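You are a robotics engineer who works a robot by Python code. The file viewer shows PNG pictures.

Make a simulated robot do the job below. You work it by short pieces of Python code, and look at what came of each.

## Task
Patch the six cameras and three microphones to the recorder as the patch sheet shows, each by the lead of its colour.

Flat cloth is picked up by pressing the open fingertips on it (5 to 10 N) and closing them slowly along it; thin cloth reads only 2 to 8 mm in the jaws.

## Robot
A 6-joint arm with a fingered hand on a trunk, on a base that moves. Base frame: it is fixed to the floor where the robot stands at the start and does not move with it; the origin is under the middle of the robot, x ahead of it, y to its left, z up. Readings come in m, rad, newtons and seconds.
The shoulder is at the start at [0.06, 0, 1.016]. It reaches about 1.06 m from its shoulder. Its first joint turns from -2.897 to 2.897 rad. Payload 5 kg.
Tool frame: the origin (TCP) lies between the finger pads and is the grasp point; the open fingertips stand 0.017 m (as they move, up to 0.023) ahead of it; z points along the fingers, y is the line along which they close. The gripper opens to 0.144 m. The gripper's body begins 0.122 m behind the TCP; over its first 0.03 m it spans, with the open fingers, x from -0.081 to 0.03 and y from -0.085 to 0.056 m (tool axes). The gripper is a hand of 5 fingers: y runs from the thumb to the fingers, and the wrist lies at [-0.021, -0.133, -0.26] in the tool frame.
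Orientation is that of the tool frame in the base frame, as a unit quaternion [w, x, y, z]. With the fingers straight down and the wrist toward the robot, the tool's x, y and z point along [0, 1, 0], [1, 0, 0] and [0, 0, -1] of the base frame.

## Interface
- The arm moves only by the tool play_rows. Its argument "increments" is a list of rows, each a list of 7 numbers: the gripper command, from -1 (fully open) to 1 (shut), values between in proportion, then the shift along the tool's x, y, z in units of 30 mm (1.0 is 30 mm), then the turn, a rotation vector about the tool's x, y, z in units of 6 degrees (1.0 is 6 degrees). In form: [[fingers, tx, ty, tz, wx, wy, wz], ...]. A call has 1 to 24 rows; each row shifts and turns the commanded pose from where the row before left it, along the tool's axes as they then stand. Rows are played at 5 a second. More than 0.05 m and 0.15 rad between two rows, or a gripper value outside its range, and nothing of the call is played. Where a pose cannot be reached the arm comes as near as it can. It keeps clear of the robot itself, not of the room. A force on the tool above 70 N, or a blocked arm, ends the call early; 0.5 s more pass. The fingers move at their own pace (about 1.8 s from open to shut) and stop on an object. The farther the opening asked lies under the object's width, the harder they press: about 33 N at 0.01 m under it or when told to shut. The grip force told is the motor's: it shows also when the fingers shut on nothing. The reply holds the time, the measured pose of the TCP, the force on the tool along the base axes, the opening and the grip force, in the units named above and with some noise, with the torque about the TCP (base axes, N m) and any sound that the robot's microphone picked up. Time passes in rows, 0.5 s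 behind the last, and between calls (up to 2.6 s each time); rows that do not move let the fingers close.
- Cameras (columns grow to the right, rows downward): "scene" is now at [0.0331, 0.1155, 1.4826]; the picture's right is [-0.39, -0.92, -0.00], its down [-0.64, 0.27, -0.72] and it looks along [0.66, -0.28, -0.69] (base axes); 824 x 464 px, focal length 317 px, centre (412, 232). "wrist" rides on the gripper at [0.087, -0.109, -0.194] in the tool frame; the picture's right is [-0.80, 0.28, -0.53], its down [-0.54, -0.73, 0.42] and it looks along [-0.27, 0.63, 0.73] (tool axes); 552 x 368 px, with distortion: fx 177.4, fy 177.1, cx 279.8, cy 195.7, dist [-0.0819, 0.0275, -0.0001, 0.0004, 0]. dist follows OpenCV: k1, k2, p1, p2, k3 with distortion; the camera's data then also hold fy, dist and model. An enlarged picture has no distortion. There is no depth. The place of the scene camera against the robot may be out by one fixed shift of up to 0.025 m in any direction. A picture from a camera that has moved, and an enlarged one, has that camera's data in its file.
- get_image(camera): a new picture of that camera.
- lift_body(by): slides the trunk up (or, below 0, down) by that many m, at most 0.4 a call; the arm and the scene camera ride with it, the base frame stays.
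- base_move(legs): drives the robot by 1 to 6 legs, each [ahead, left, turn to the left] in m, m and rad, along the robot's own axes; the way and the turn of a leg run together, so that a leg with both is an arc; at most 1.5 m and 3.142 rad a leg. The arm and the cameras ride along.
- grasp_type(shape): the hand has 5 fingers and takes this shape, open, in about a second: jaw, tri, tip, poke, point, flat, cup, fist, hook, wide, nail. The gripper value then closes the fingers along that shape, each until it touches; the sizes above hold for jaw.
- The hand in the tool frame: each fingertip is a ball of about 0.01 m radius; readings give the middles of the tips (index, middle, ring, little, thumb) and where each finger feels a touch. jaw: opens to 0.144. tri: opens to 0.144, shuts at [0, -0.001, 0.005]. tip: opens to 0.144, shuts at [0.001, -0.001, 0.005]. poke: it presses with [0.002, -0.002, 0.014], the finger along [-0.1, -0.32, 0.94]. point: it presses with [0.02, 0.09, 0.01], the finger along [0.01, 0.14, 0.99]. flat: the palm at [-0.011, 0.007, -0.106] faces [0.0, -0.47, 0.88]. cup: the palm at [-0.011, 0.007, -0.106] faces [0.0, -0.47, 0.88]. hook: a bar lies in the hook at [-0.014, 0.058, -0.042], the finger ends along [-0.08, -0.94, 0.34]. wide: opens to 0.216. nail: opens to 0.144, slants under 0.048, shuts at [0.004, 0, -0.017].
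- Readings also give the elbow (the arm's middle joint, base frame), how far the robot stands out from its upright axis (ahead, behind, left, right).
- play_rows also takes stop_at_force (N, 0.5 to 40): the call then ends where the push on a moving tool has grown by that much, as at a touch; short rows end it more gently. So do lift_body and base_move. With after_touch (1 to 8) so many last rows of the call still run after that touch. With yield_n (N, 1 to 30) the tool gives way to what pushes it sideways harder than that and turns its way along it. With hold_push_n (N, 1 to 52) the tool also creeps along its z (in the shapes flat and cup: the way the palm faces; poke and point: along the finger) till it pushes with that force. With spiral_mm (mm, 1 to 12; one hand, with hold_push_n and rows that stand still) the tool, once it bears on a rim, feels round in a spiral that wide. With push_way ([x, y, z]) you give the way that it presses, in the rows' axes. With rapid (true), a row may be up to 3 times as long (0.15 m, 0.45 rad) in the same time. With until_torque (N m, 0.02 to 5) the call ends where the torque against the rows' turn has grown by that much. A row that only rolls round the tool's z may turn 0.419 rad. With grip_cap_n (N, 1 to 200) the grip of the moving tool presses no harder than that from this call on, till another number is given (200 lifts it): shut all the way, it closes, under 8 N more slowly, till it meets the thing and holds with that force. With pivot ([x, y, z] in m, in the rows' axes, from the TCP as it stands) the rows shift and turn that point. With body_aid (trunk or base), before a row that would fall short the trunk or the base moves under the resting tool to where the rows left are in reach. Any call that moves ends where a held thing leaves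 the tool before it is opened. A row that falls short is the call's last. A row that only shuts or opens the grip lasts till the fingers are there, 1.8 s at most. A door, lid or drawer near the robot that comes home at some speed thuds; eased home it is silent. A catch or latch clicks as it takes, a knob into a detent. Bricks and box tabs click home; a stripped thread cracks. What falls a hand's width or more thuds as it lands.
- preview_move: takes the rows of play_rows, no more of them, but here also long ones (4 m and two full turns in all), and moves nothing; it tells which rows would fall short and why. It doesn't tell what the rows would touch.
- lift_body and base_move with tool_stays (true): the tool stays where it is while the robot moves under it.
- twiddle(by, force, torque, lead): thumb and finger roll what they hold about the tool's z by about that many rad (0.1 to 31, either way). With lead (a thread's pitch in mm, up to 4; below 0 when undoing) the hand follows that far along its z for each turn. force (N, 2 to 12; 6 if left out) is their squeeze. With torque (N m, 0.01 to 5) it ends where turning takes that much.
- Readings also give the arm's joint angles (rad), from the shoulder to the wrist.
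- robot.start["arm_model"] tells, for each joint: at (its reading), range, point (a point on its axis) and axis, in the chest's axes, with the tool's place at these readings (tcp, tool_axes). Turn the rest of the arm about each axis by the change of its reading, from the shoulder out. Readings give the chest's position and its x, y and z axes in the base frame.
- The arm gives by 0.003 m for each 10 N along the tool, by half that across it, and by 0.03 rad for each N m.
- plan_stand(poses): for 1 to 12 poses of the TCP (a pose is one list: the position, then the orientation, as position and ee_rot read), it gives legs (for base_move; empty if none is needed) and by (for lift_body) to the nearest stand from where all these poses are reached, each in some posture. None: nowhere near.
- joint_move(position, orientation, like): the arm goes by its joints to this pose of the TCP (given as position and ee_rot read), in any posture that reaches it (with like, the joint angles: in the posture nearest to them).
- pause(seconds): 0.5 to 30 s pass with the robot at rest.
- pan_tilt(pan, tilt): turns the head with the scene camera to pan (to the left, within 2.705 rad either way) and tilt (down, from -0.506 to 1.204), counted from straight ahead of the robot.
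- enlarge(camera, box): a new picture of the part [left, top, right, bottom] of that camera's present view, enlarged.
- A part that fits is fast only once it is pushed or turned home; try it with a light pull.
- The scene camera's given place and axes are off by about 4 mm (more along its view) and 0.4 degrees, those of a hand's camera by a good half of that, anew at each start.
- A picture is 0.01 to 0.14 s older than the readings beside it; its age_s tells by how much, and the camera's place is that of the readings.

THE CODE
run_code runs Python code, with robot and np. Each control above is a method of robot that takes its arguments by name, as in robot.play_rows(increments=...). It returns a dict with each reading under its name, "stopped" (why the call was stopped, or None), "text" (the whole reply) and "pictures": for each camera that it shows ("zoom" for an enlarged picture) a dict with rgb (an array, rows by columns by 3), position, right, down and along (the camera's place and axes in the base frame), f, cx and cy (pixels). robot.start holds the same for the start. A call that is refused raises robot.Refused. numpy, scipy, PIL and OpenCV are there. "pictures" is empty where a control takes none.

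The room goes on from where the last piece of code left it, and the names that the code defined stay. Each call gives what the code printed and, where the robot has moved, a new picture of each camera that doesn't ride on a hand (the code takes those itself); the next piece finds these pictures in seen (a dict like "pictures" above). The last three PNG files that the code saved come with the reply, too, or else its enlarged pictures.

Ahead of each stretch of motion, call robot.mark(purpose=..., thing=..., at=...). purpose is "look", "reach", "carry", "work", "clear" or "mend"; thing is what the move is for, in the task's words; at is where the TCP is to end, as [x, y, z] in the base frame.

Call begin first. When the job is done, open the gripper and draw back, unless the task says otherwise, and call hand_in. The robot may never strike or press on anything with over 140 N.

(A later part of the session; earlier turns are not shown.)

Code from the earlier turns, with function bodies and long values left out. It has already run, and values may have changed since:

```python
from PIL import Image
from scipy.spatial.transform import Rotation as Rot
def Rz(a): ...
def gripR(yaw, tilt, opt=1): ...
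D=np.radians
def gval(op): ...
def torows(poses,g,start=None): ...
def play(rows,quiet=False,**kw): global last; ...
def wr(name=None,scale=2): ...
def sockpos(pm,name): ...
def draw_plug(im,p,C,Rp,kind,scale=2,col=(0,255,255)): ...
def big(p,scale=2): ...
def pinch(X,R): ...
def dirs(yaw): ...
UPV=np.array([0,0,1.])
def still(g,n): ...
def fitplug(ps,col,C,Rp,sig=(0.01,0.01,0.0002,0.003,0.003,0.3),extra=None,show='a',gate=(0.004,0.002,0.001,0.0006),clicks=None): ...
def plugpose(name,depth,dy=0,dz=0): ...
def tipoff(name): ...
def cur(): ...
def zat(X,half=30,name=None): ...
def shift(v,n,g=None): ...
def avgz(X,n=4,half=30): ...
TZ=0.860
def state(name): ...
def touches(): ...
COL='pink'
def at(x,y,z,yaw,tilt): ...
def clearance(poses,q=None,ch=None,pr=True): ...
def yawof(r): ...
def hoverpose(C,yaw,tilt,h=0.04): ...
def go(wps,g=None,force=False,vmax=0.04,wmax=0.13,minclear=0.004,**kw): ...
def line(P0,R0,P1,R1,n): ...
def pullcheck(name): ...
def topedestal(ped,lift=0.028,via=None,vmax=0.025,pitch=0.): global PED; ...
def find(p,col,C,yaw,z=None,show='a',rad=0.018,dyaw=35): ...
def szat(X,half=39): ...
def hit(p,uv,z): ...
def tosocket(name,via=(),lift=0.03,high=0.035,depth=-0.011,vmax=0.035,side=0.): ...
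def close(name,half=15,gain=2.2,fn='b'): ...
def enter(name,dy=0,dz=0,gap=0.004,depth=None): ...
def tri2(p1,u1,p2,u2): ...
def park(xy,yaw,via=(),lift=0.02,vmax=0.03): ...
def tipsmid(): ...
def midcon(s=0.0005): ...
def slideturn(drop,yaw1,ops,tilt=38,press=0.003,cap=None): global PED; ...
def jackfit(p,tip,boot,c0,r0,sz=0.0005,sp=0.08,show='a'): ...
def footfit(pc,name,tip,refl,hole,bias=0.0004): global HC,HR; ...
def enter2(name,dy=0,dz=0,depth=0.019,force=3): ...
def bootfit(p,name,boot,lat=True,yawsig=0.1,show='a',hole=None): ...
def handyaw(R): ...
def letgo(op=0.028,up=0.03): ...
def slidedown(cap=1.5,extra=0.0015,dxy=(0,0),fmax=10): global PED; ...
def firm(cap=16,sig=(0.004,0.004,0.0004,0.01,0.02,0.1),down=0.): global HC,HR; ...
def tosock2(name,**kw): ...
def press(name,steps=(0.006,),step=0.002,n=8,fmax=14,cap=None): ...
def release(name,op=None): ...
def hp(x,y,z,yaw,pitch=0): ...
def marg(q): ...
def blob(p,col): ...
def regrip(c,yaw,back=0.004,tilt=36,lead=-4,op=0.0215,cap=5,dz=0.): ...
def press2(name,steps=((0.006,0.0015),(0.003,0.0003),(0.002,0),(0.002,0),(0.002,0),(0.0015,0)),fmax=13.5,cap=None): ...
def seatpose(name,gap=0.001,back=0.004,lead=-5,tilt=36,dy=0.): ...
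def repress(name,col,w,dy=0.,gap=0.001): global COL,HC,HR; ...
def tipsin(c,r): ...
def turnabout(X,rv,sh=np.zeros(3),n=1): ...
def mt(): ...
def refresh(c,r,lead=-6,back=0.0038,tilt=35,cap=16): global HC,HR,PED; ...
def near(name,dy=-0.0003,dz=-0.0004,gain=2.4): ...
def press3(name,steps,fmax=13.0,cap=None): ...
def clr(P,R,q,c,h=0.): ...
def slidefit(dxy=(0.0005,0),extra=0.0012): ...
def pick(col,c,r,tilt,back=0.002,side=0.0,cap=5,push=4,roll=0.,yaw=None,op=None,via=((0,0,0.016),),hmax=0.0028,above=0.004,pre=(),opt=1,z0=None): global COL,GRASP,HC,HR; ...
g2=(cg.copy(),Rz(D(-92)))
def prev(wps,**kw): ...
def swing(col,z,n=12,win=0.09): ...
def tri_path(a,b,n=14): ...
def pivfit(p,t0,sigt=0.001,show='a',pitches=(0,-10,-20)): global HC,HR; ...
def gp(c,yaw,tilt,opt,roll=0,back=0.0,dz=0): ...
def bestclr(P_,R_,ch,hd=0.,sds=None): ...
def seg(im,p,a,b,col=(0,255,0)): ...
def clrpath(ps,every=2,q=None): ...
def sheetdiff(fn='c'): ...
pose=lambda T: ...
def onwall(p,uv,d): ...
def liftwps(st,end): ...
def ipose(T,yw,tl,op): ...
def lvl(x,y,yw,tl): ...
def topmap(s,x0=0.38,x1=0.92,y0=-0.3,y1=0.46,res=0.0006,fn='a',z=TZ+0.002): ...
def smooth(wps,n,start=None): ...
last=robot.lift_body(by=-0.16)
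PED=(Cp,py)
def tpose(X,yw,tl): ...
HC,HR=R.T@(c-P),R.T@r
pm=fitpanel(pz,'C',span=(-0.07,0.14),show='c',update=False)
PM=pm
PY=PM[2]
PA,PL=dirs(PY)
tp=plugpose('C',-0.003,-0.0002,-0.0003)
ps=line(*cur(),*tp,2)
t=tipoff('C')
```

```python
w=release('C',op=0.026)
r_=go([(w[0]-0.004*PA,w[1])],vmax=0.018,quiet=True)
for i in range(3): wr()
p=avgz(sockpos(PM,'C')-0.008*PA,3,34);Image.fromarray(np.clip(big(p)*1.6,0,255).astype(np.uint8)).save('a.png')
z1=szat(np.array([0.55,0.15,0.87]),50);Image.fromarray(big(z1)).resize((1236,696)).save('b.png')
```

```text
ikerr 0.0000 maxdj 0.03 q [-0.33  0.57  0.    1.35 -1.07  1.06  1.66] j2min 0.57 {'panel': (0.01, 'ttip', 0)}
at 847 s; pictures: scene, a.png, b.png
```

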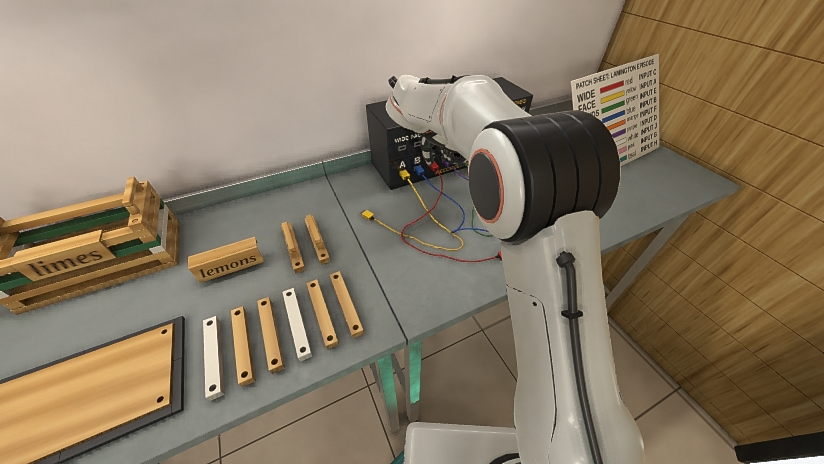

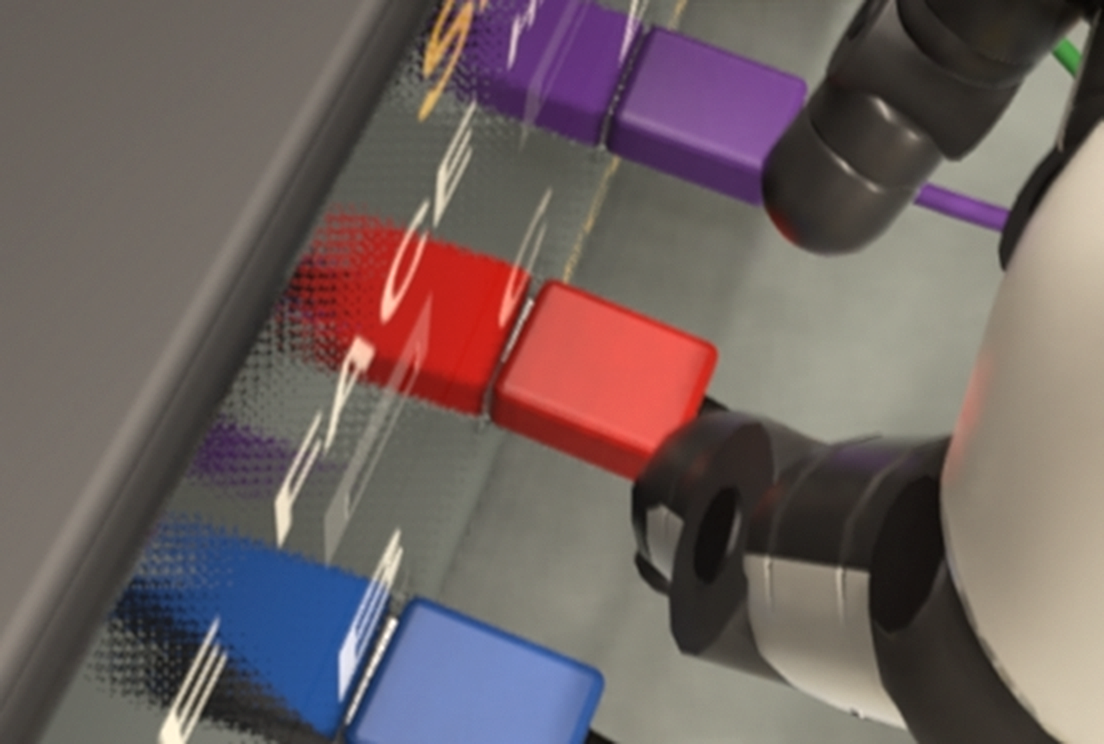

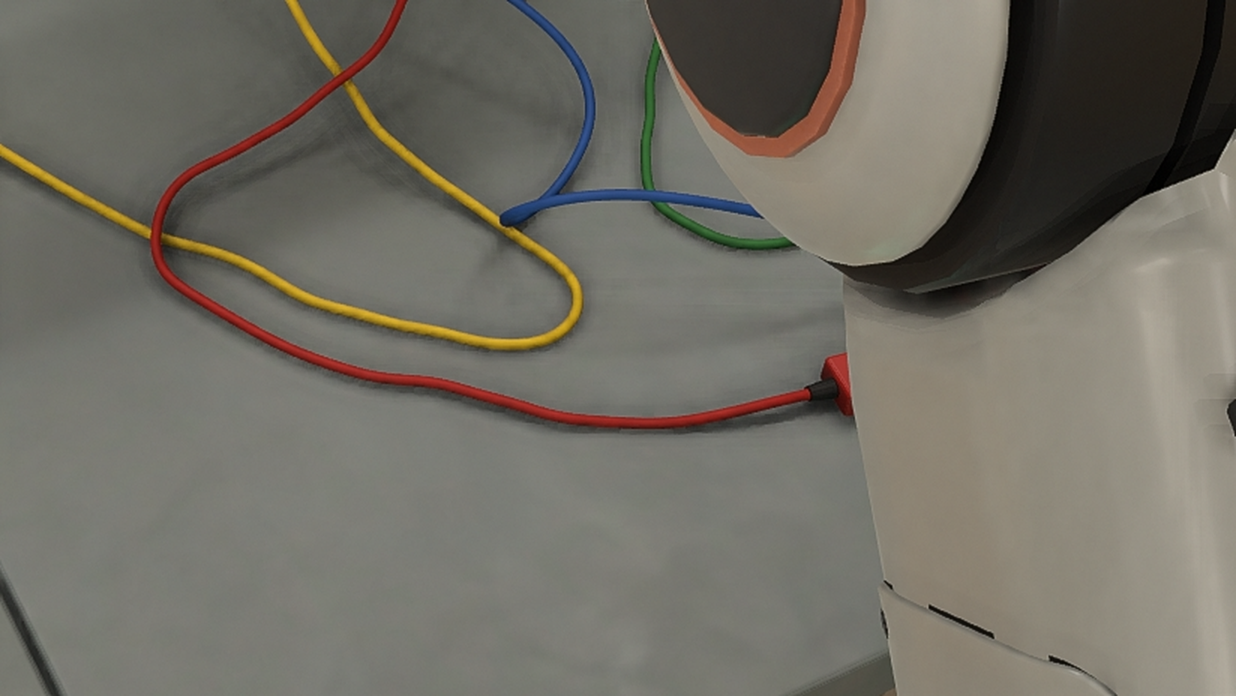

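```python
P,R=cur();robot.mark(purpose='reach',thing='green plug on the table',at=list(map(float,pinch(g2[0],gripR(D(-95),D(35)))[0])))
r_=go([(P+np.array([-0.05,0,0.06]),R),at(0.65,0.11,1.03,-35,30),at(0.56,0.08,0.99,-80,35)],g=gval(0.026),vmax=0.035)
wr();wr('a')
p=zat(np.array([0.5,-0.02,0.866]),70);Image.fromarray(np.clip(big(p)*1.4,0,255).astype(np.uint8)).save('b.png')
```

```text
ikerr 0.0000 maxdj 0.12 q [-0.37  0.46  0.    1.52 -1.4   2.19  2.43] j2min 0.27 {'panel': (0.034, 'ttip', 0)}
t 850.4 | position [0.5611, 0.0804, 0.9877] | ee_rot [0.192, 0.73, -0.614, 0.229] | ft_force [-0.1, 0.1, -0.8] | ft_torque [0.01, 0.03, 0.0] | opening 0.0257 | finger_force 0.1 | joint angles [-0.368, 0.464, 0.0, 1.51, -1.4, 2.194, 2.429]
   > joints allow a turn about the tool's z of: [0.698, -2.793]
   tips [0.001, 0.0237, 0.006] [-0.0005, -0.0256, 0.0043] stopped: None
at 850 s; pictures: scene, a.png, b.png
```

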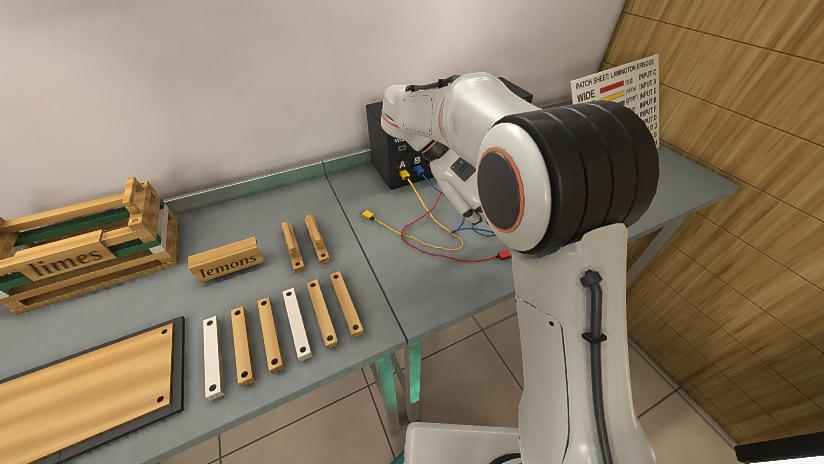

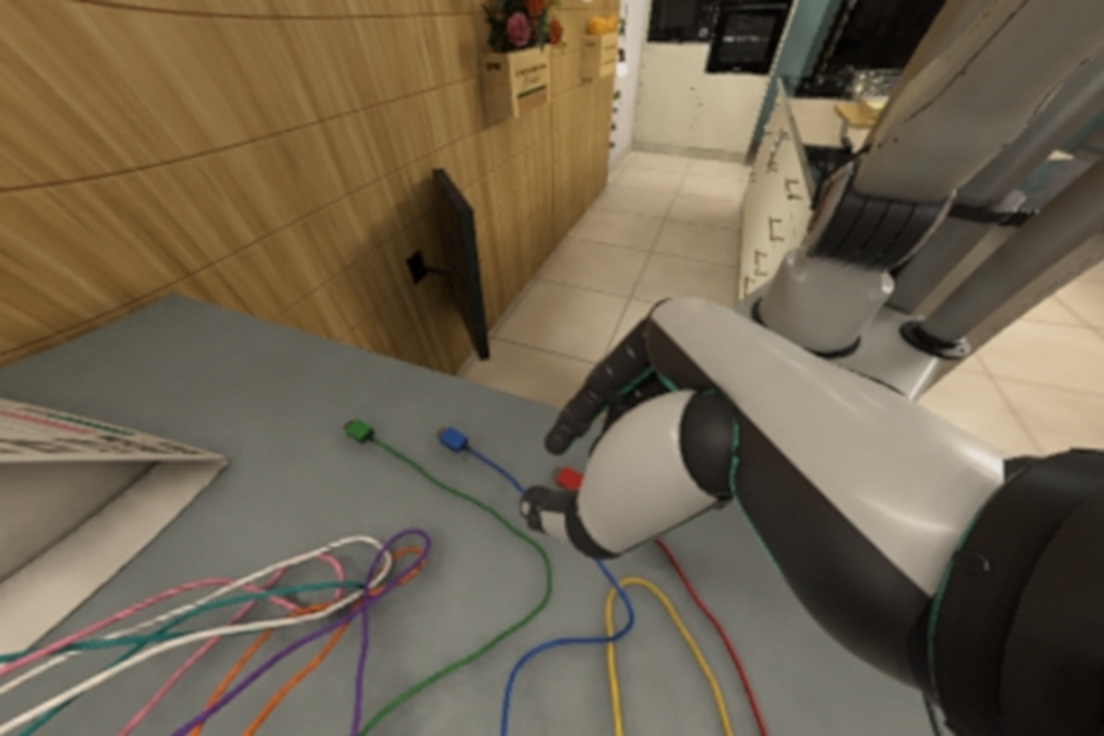

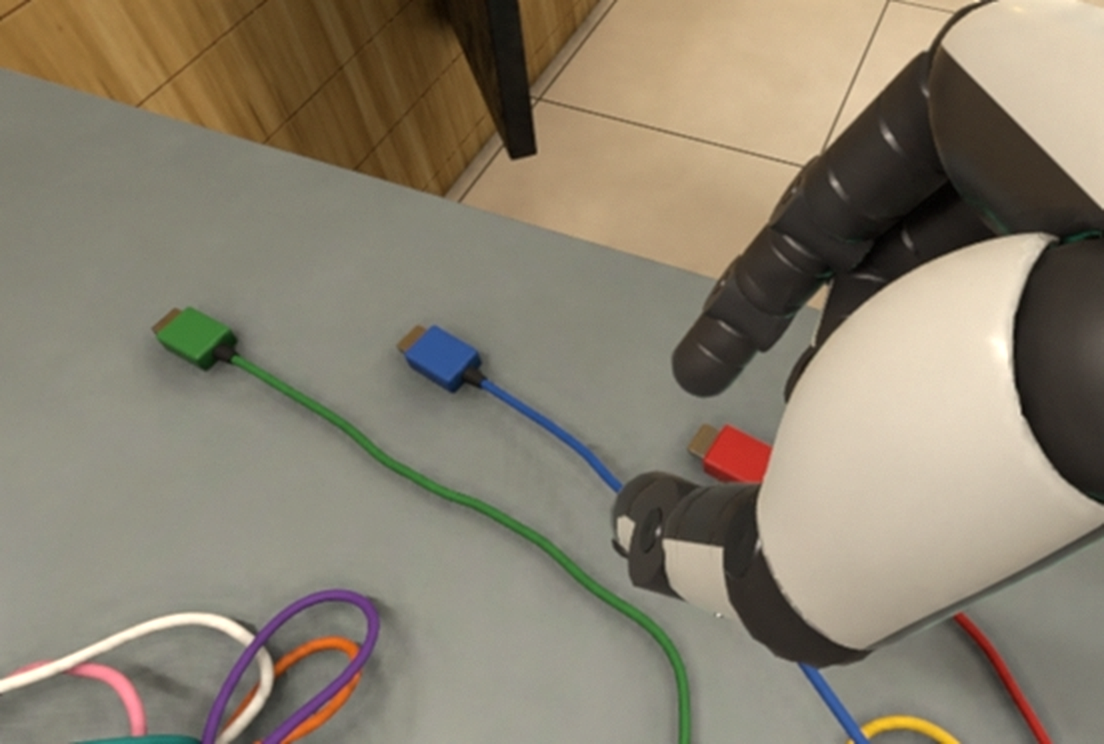

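```python
gs=[hit(p,uv,0.868) for uv in((196,338),(443,358),(740,457))];print(gs)
pg=avgz(gs[0],2,22);g2=find(pg,'green',gs[0],D(-92),rad=0.008,dyaw=20,show=None)
pb=avgz(gs[1],2,22);b1=find(pb,'blue',gs[1],D(-92),rad=0.008,dyaw=20,show='a')
cb,rb_=fitplug(pb,'blue',b1[0],b1[1],sig=(0.005,0.005,0.002,0.2,0.3,0.2),gate=(0.002,0.001,0.0006),show='b')
sr=szat(gs[2],16);Image.fromarray(big(sr)).resize((1236,696)).save('c.png')
```

```text
[array([ 0.5613, -0.1758,  0.868 ]), array([ 0.5213, -0.068 ,  0.868 ]), array([0.5075, 0.0703, 0.868 ])]
   coarse score 0.83 moved mm [-0.6 -0.6  0. ]
green centre [ 0.5606 -0.1765  0.866 ] yaw,pitch(down+),roll [-91.8  -0.   -0. ] n [348] rms mm [0.12] moved mm [ 0.1 -0.   0. ]
   coarse score 0.87 moved mm [-0.2 -0.3  0. ]
blue centre [ 0.5209 -0.0685  0.866 ] yaw,pitch(down+),roll [-96.1  -0.   -0. ] n [414] rms mm [0.1] moved mm [ 0.3 -0.2 -0. ]
blue centre [ 0.521  -0.0685  0.8661] yaw,pitch(down+),roll [-96.1  -0.   -0.2] n [415] rms mm [0.1] moved mm [-0.   0.   0.1]
at 850 s; pictures: a.png, b.png, c.png
```

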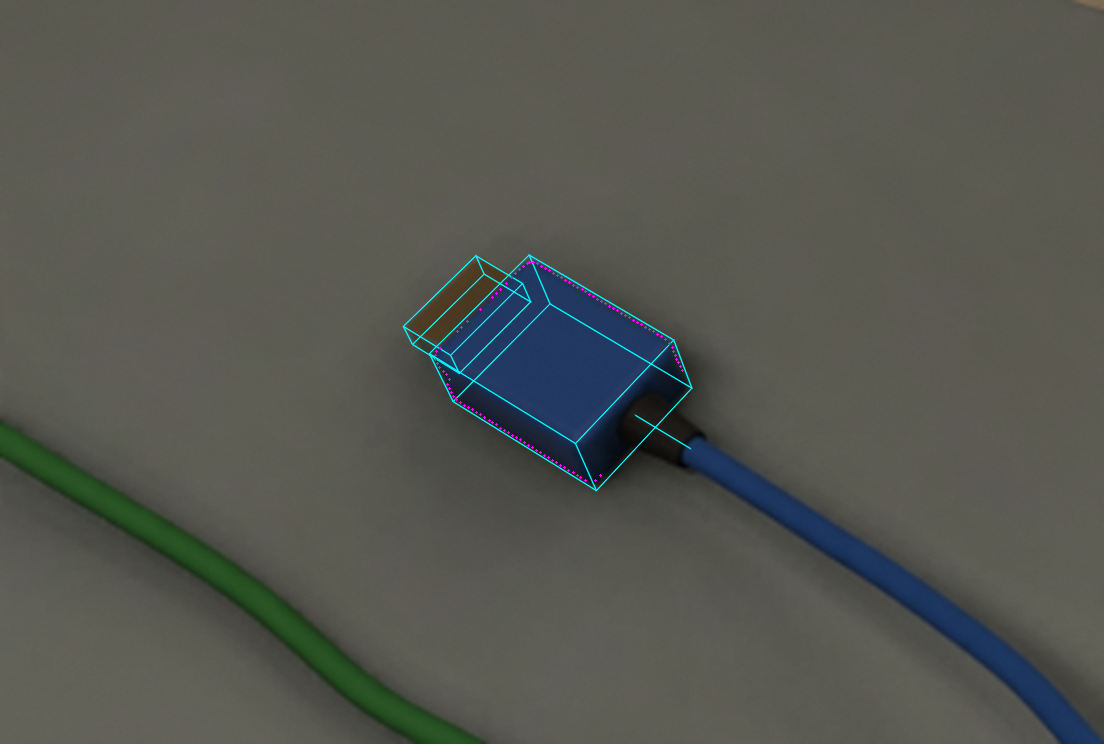

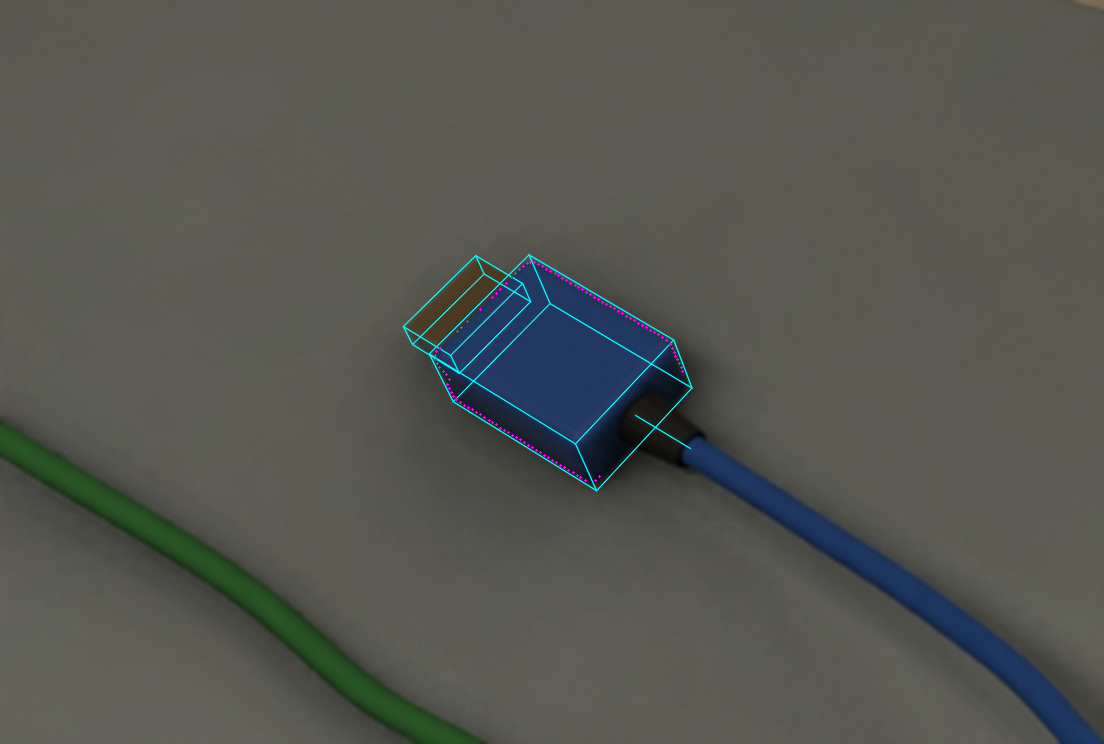

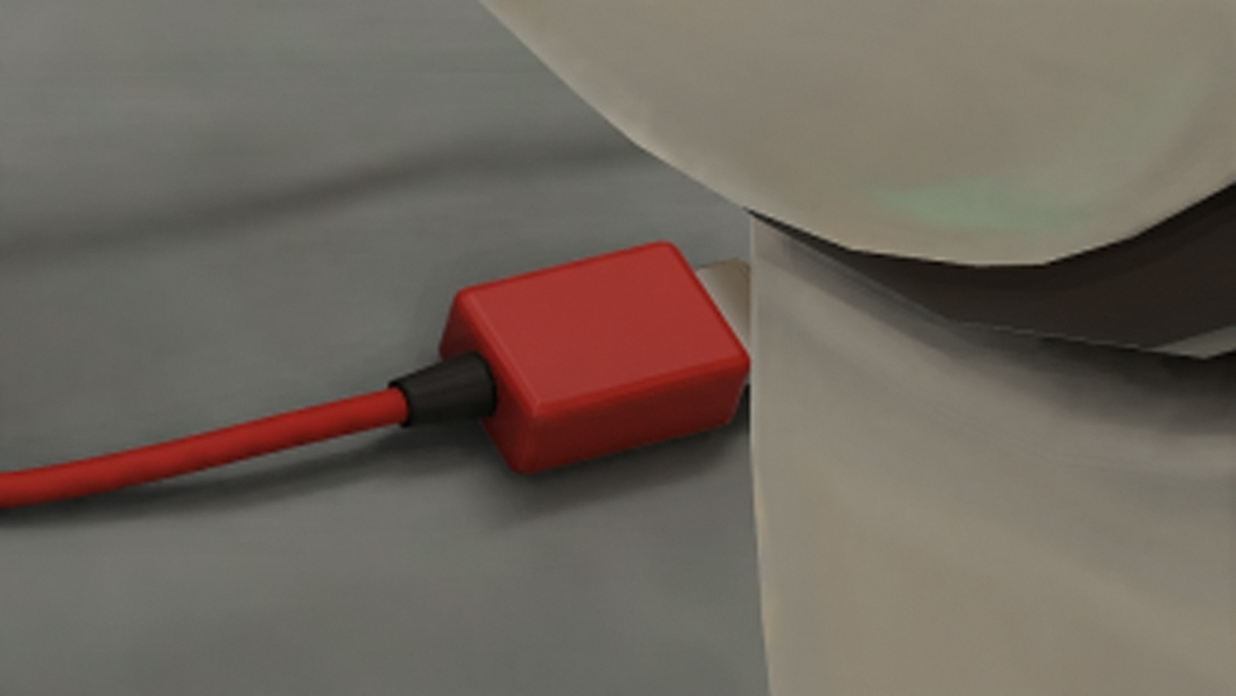

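```python
r_=go([at(0.562,-0.08,0.95,-92,36),hoverpose(g2[0],D(-95),D(36),0.03)],g=gval(0.026),vmax=0.03,quiet=True)
wr();wr();p=zat(g2[0],30);g2=find(p,'green',g2[0],yawof(g2[1]),rad=0.005,dyaw=8,show='b')
pick('green',*g2,D(36),back=0.0042,cap=6,op=0.025,yaw=yawof(g2[1])-D(3),via=((0,0,0.014),))
P,R=cur();tipsin(P+R@HC,R@HR)
```

```text
ikerr 0.0000 maxdj 0.07 q [ 0.02  0.92  0.    0.99 -1.47  2.17  2.32] j2min 0.48 {'table': (0.047, 'iDIP', 10)}
   coarse score 0.79 moved mm [-1.1 -1.4  0. ]
green centre [ 0.5594 -0.1786  0.866 ] yaw,pitch(down+),roll [-92.2  -0.   -0. ] n [398] rms mm [0.26] moved mm [ 0.8 -0.2 -0. ]
ikerr 0.0000 maxdj 0.02 q [ 0.04  0.92  0.    1.04 -1.43  2.08  2.39] j2min 0.91 {'table': (0.023, 'iDIP', 3)}
   tips [[0.5345, -0.1725, 0.8735], [0.5829, -0.1752, 0.875]] touch [(4, [0.5841, -0.1765, 0.8594])]
   pinch height 0.0142 xy error [-0.6  0.5]
   tips [[0.542, -0.1714, 0.8739], [0.5772, -0.1745, 0.8758]] touch [(0, [0.5498, -0.1718, 0.8731]), (4, [0.5718, -0.1741, 0.8693])]
   grip 6.3 [0.0009, 0.0166, 0.0059] [0.0018, -0.0188, 0.0042]
green centre [ 0.5581 -0.1776  0.8656] yaw,pitch(down+),roll [-93.2  -2.5   0.2] n [349] rms mm [0.33] moved mm [-1.  -1.3 -0.4]
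   tips mid in plug [-4.2  0.7  9.3]
   tips in plug (index, thumb) [[-4.8, -17.0, 8.4], [-3.6, 18.4, 10.2]] grip 6.3
at 858 s; pictures: scene, b.png, a.png
```

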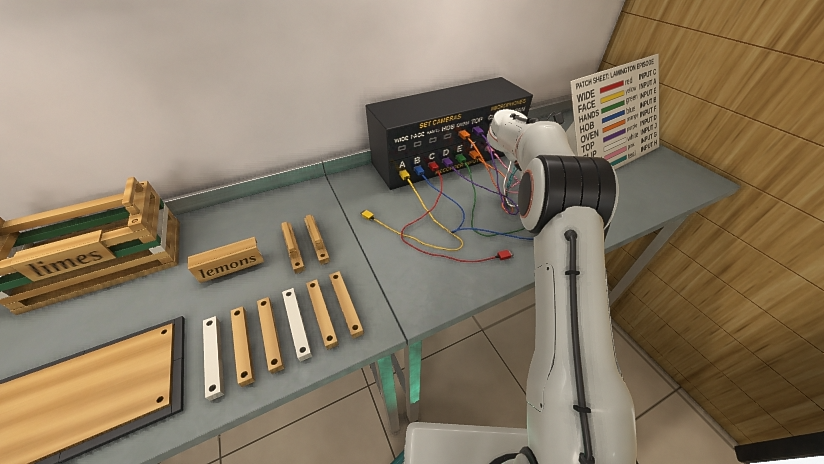

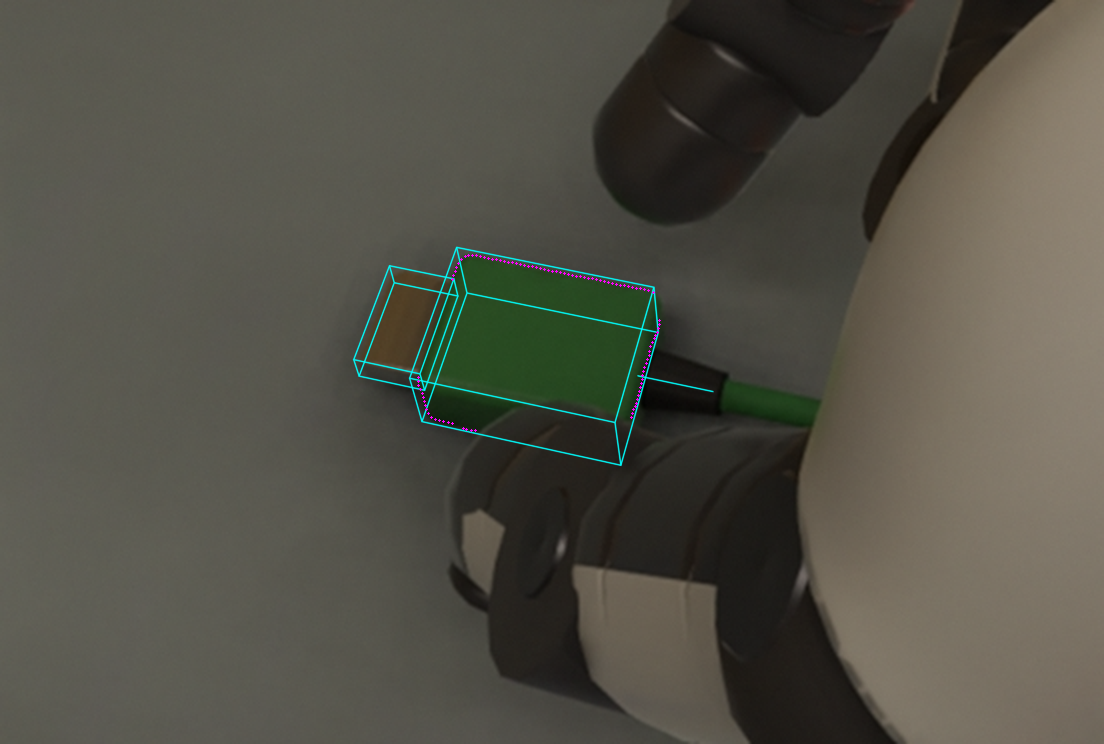

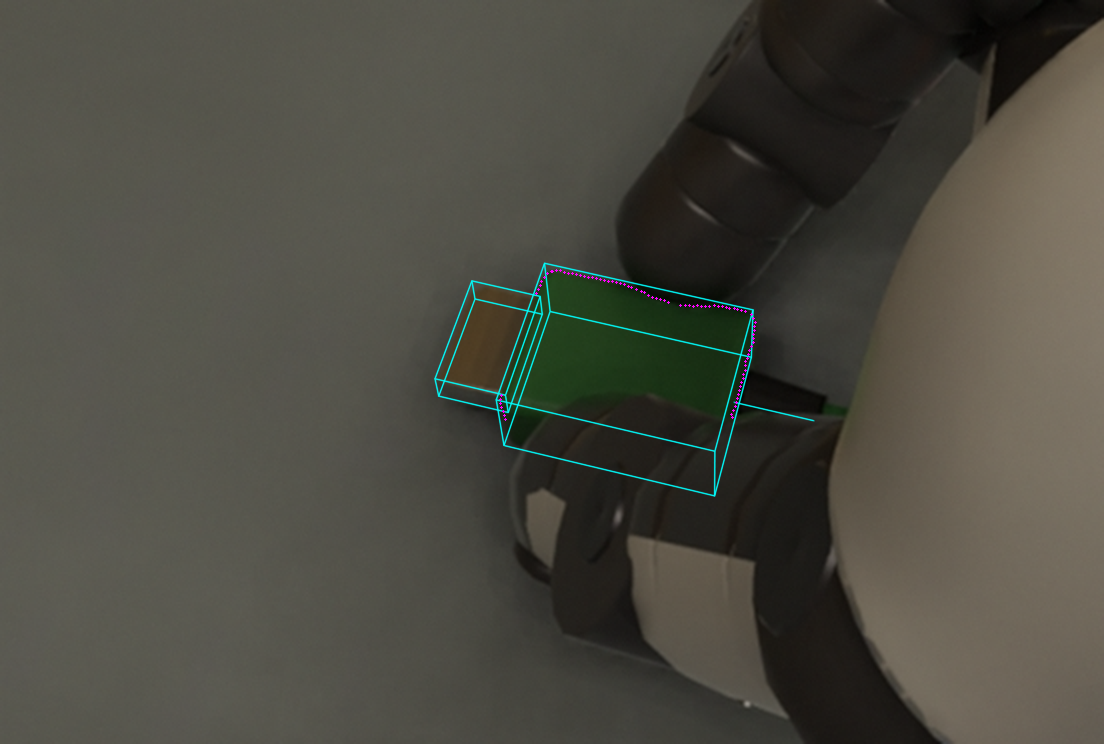

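```python
def flatten_inhand():
    global HC,HR
    P,R=cur();c=P+R@HC;c[2]=TZ+0.006;HC,HR=R.T@(c-P),R.T@Rz(yawof(R@HR))
flatten_inhand()
b1=(b1[0]+np.array([-0.001,-0.0015,0]),b1[1])
p=topedestal(b1,lift=0.028,vmax=0.02)
wr();P,R=cur();p=zat(PED[0]+0.008*dirs(PED[1])[0],24);im=np.clip(big(p)*1.6,0,255).astype(np.uint8);draw_plug(im,p,P+R@HC,R@HR,'h');draw_plug(im,p,*b1,'h',col=(255,255,0));Image.fromarray(im).save('a.png')
```

```text
ikerr 0.0000 maxdj 0.07 q [-0.09  0.7   0.    1.39 -1.32  2.08  2.6 ] j2min 0.69 {'table': (0.027, 'iDIP', 0)}
t 859.9 | position [0.5197, -0.0623, 0.8943] | ee_rot [-0.236, -0.623, 0.718, -0.203] | ft_force [0.2, -0.1, 0.3] | ft_torque [0.0, -0.02, 0.0] | opening 0.014 | finger_force 6.4 | joint angles [-0.086, 0.705, 0.0, 1.389, -1.326, 2.08, 2.601]
   > touch: [[-0.0006, 0.0099, 0.0066], -, -, -, [-0.0005, -0.0111, 0.0073]]
   > joints allow a turn about the tool's z of: [0.524, -3.142]
   tips [0.0012, 0.0167, 0.0061] [-0.0004, -0.0209, 0.0041] stopped: None
   tips [[0.5025, -0.0645, 0.8901], [0.5401, -0.0673, 0.8907]] touch [(0, [0.5094, -0.0643, 0.8886]), (4, [0.5301, -0.0677, 0.8881])]
   over pedestal by mm [-0.7 -1.5  4.1]
at 860 s; pictures: scene, a.png
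```

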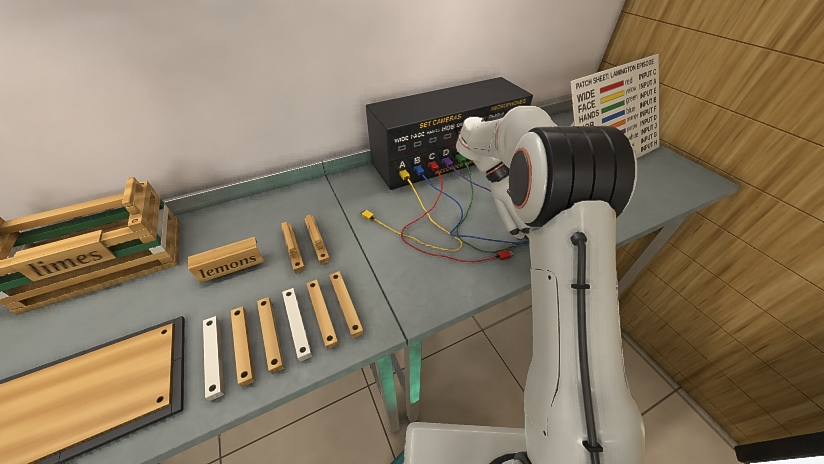

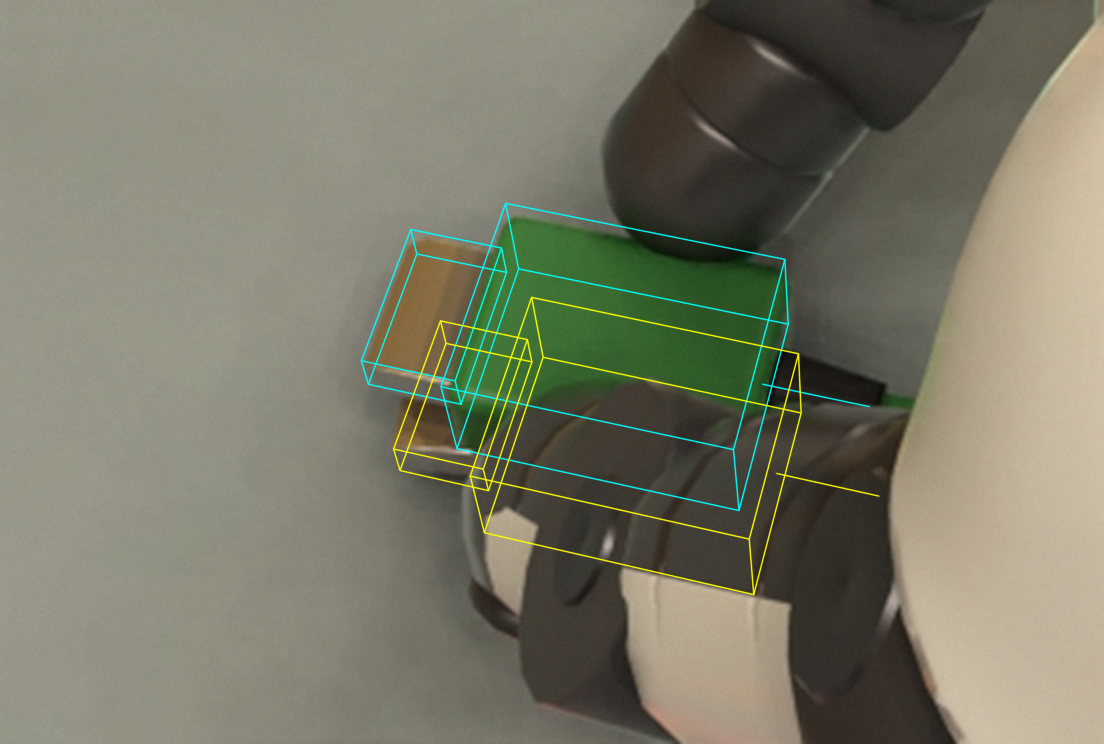

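```python
c,r=slidefit(dxy=(0.0,-0.001),extra=0.0008)
print(last['opening'],last['finger_force'])
```

```text
tips [[0.5032, -0.0621, 0.8784], [0.539, -0.0656, 0.879]] touch [(0, [0.5084, -0.0619, 0.8734]), (4, [0.5311, -0.0644, 0.88])]
   stopped False F [-1.8, -0.5, 5.3] grip 1.5 tips above axis mm 0.7
[0.0012, 0.0167, 0.0061] [0.0003, -0.0192, 0.0044] 0.015
green centre [ 0.5193 -0.0692  0.8779] yaw,pitch(down+),roll [-94.1  -3.    0.3] n [502] rms mm [0.22] moved mm [ 2.1 -1.2 -0.1]
   tips in plug (index, thumb) [[-6.5, -16.6, 1.3], [-5.5, 19.4, 1.6]] grip 1.5
0.015 1.5
at 862 s; pictures: scene, a.png
```

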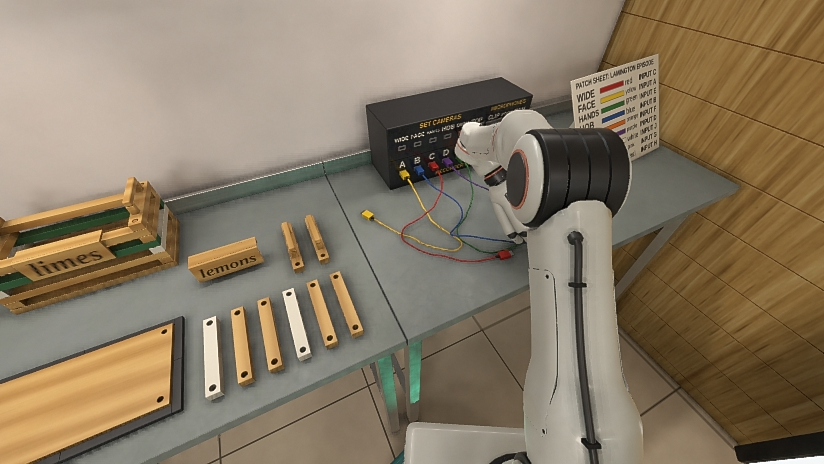

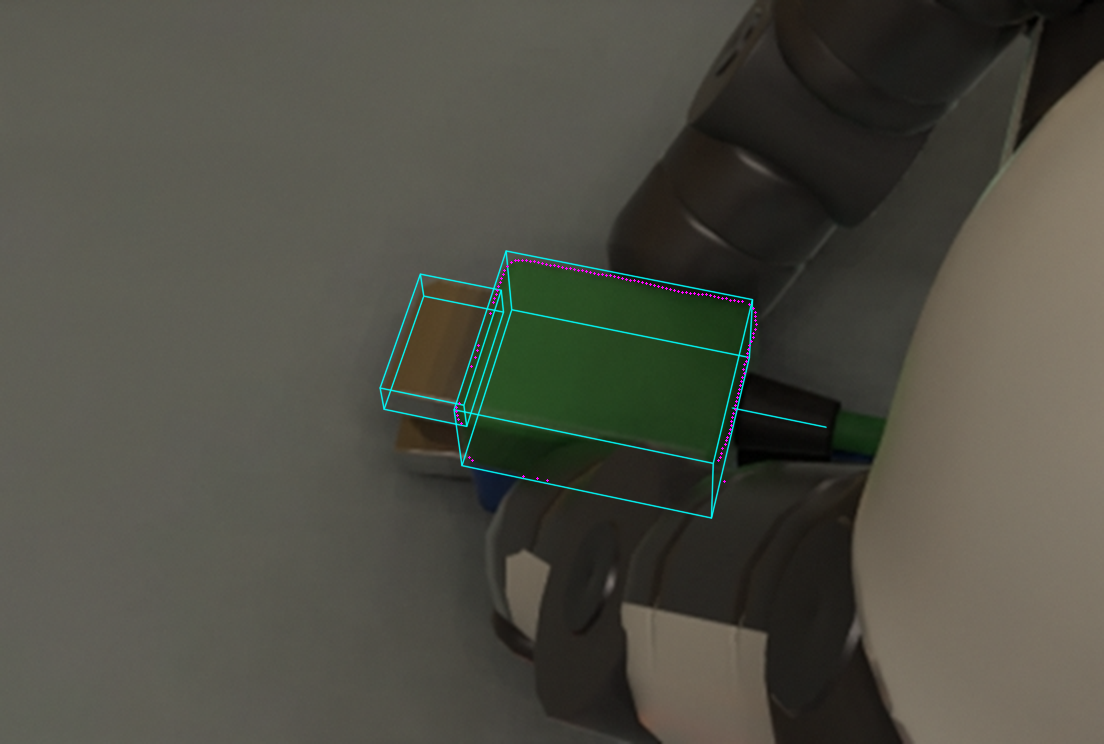

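```python
PED=(np.r_[c[:2],TZ+0.018],yawof(r));HC,HR=cur()[1].T@(c-cur()[0]),cur()[1].T@Rz(yawof(r))
play(shift(-UPV*0.0011-dirs(PED[1])[1]*0.0008,1),quiet=True);touches();print(last['ft_force'])
p,c,r=firm(cap=14);tipsin(c,r);touches()
P,R=cur();T0g=((np.array(last['fingertips'])[[0,4]]@R.T+P-c)@r*1000).round(1).tolist()
```

```text
tips [[0.5021, -0.0621, 0.8775], [0.5387, -0.0662, 0.8787]] touch [(0, [0.5075, -0.0623, 0.874]), (4, [0.5294, -0.0648, 0.878])]
[-0.9, 0.4, 7.5]
   grip 14.0 F [-0.3, 0.4, 6.7]
green centre [ 0.5184 -0.0699  0.8778] yaw,pitch(down+),roll [-94.   -3.4   0. ] n [567] rms mm [0.25] moved mm [ 0.1 -1.6 -0.2]
   tips mid in plug [-6.1  1.5  0. ] in-hand tilt 32.5
   tips in plug (index, thumb) [[-6.9, -15.0, 0.3], [-5.4, 17.9, -0.3]] grip 14.0
   tips [[0.5039, -0.062, 0.8777], [0.5367, -0.0658, 0.8773]] touch [(0, [0.508, -0.0626, 0.8756]), (4, [0.528, -0.0649, 0.8772])]
at 864 s; pictures: scene, b.png
```

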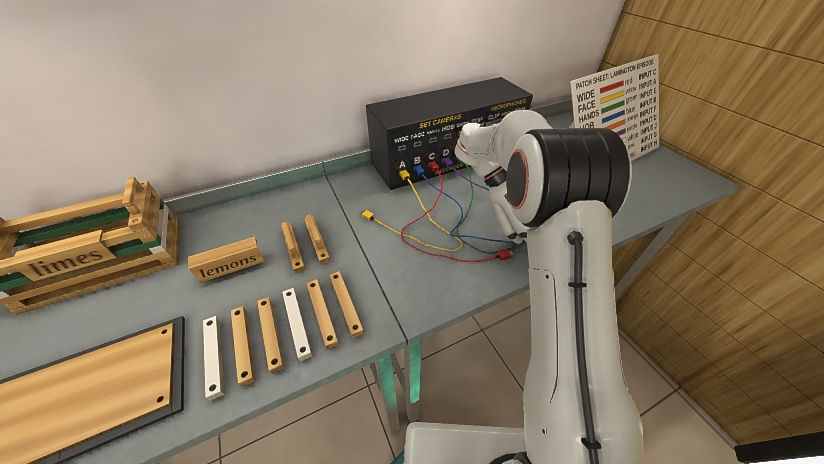

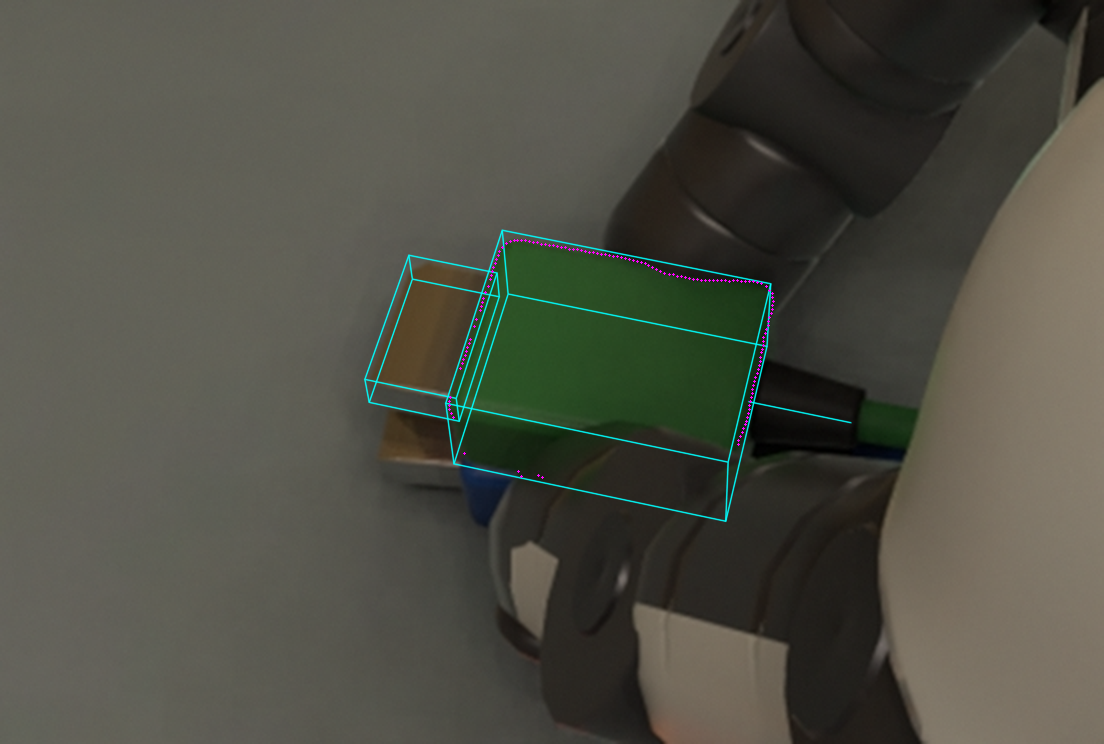

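```python
P,R=cur();c0=P+R@HC;c0[2]=TZ+0.018;HC,HR=R.T@(c0-P),R.T@Rz(yawof(R@HR));HCg,HRg=HC.copy(),HR.copy()
T0g=[[-6.6,-16.5,-0.2],[-5.2,17.5,-0.4]]
p,c,r=tosocket('HANDS',lift=0.04,via=[hp(0.56,-0.02,0.96,-65),hp(0.68,0.08,1.02,-12)],high=0.025,depth=-0.008,vmax=0.035)
res=pivfit(p,T0g,pitches=(0,),show='b');c,r=res[0];P,R=cur();print(Rot.from_matrix(Rz(PY).T@r).as_euler('ZYX',degrees=True).round(1),last['finger_force'])
```

```text
ikerr 0.0000 maxdj 0.10 q [-0.33  0.43  0.    1.56 -1.2   0.85  2.07] j2min 0.15 {'panel': (0.025, 'ttip', 18), 'table': (0.036, 'iDIP', 0)}
None
pinch-socket [-36.7  -0.9   0.1] F [-0.4  0.5 -0.5] T [0.0, -0.02, -0.03] grip 5.8 op 0.0152 tips [0.0019 0.0147 0.006 ] [ 0.0009 -0.0183  0.004 ] []
panel fit at HANDS back -0.9 left 0.0 mm, yaw 5.04 deg, corr 0.50
tip-socket mm [-7.6 -1.6  1.3]
green centre [0.8308 0.1113 0.9966] yaw,pitch(down+),roll [ 4.4 -6.2  2.1] n [511] rms mm [0.2] moved mm [-0.5 -0.3  0.9]
   tips in plug (index, thumb) [[-5.5, -15.5, -0.6], [-5.3, 17.6, -0.8]] grip 5.8
[-0.6 -6.2  2.1] 5.8
at 869 s; pictures: scene, c.png, a.png, b.png
```

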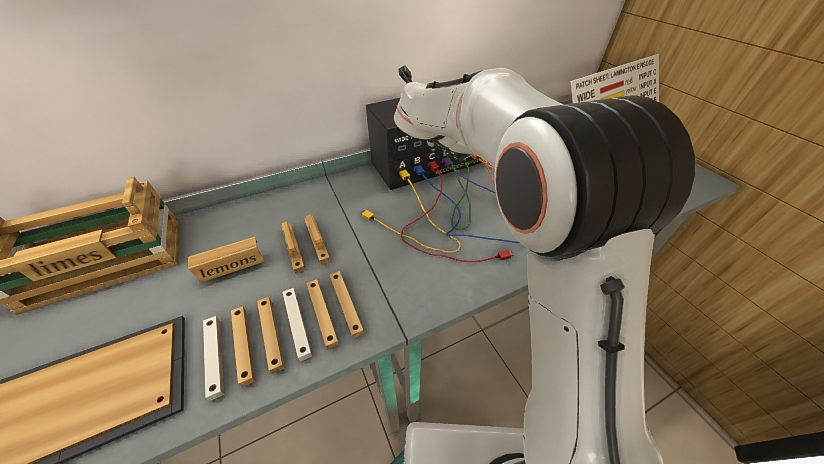

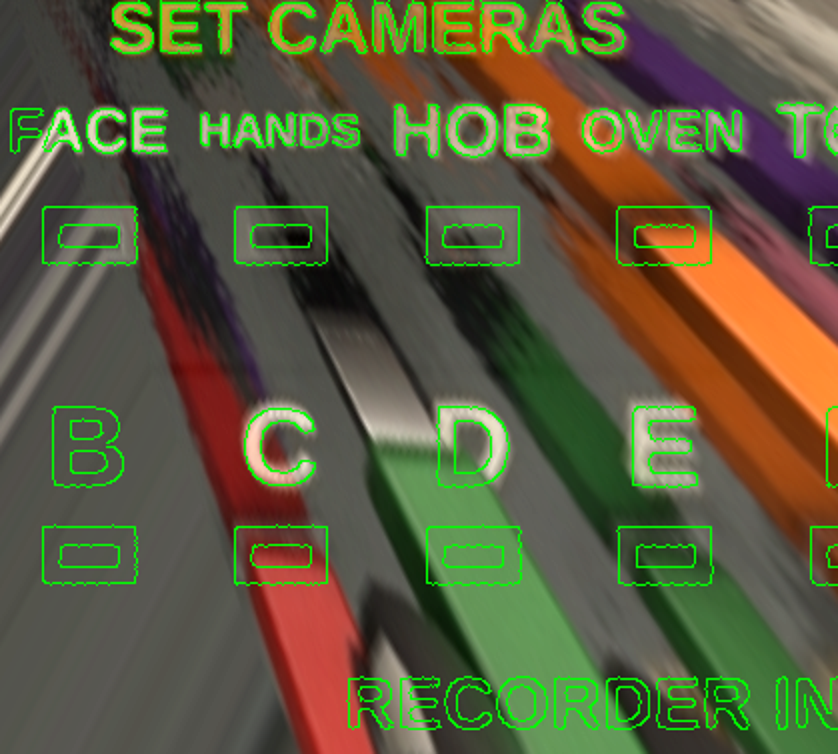

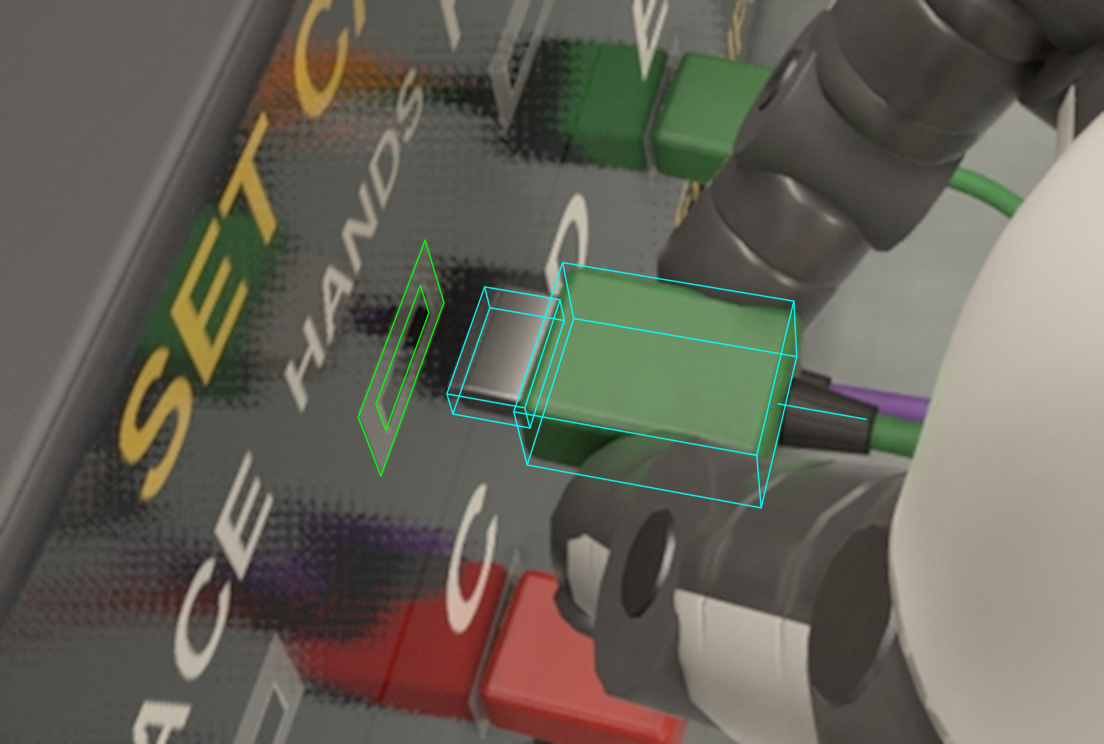

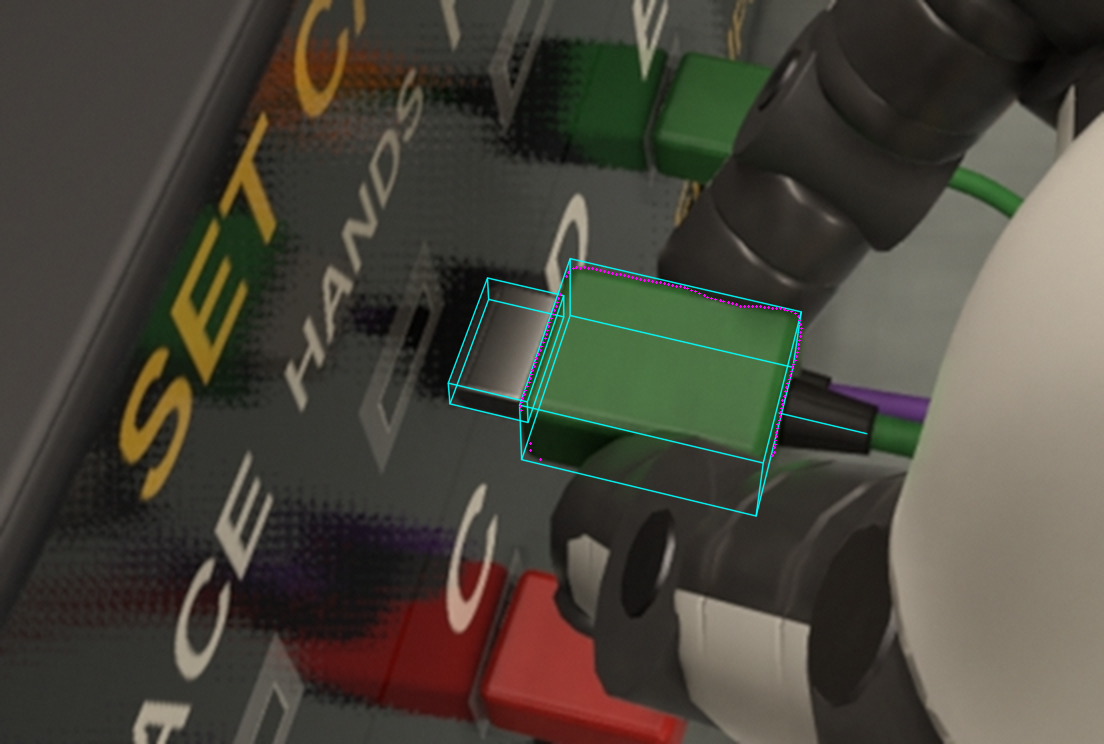

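```python
import inspect
state('HANDS')
print(COL,HC,HR)
p=close('HANDS')
```

```text
pinch-socket [-36.1  -0.9  -0.4] F [-0.4  0.5 -0.5] T [0.0, -0.02, -0.03] grip 5.8 op 0.0152 tips [0.0019 0.0147 0.006 ] [ 0.0009 -0.0183  0.004 ] []
green [ 0.0067 -0.0008  0.0074] [[ 0.8064 -0.0562  0.5887]
 [-0.074  -0.9972  0.0061]
 [ 0.5868 -0.0485 -0.8083]]
at 869 s; pictures: b.png
```

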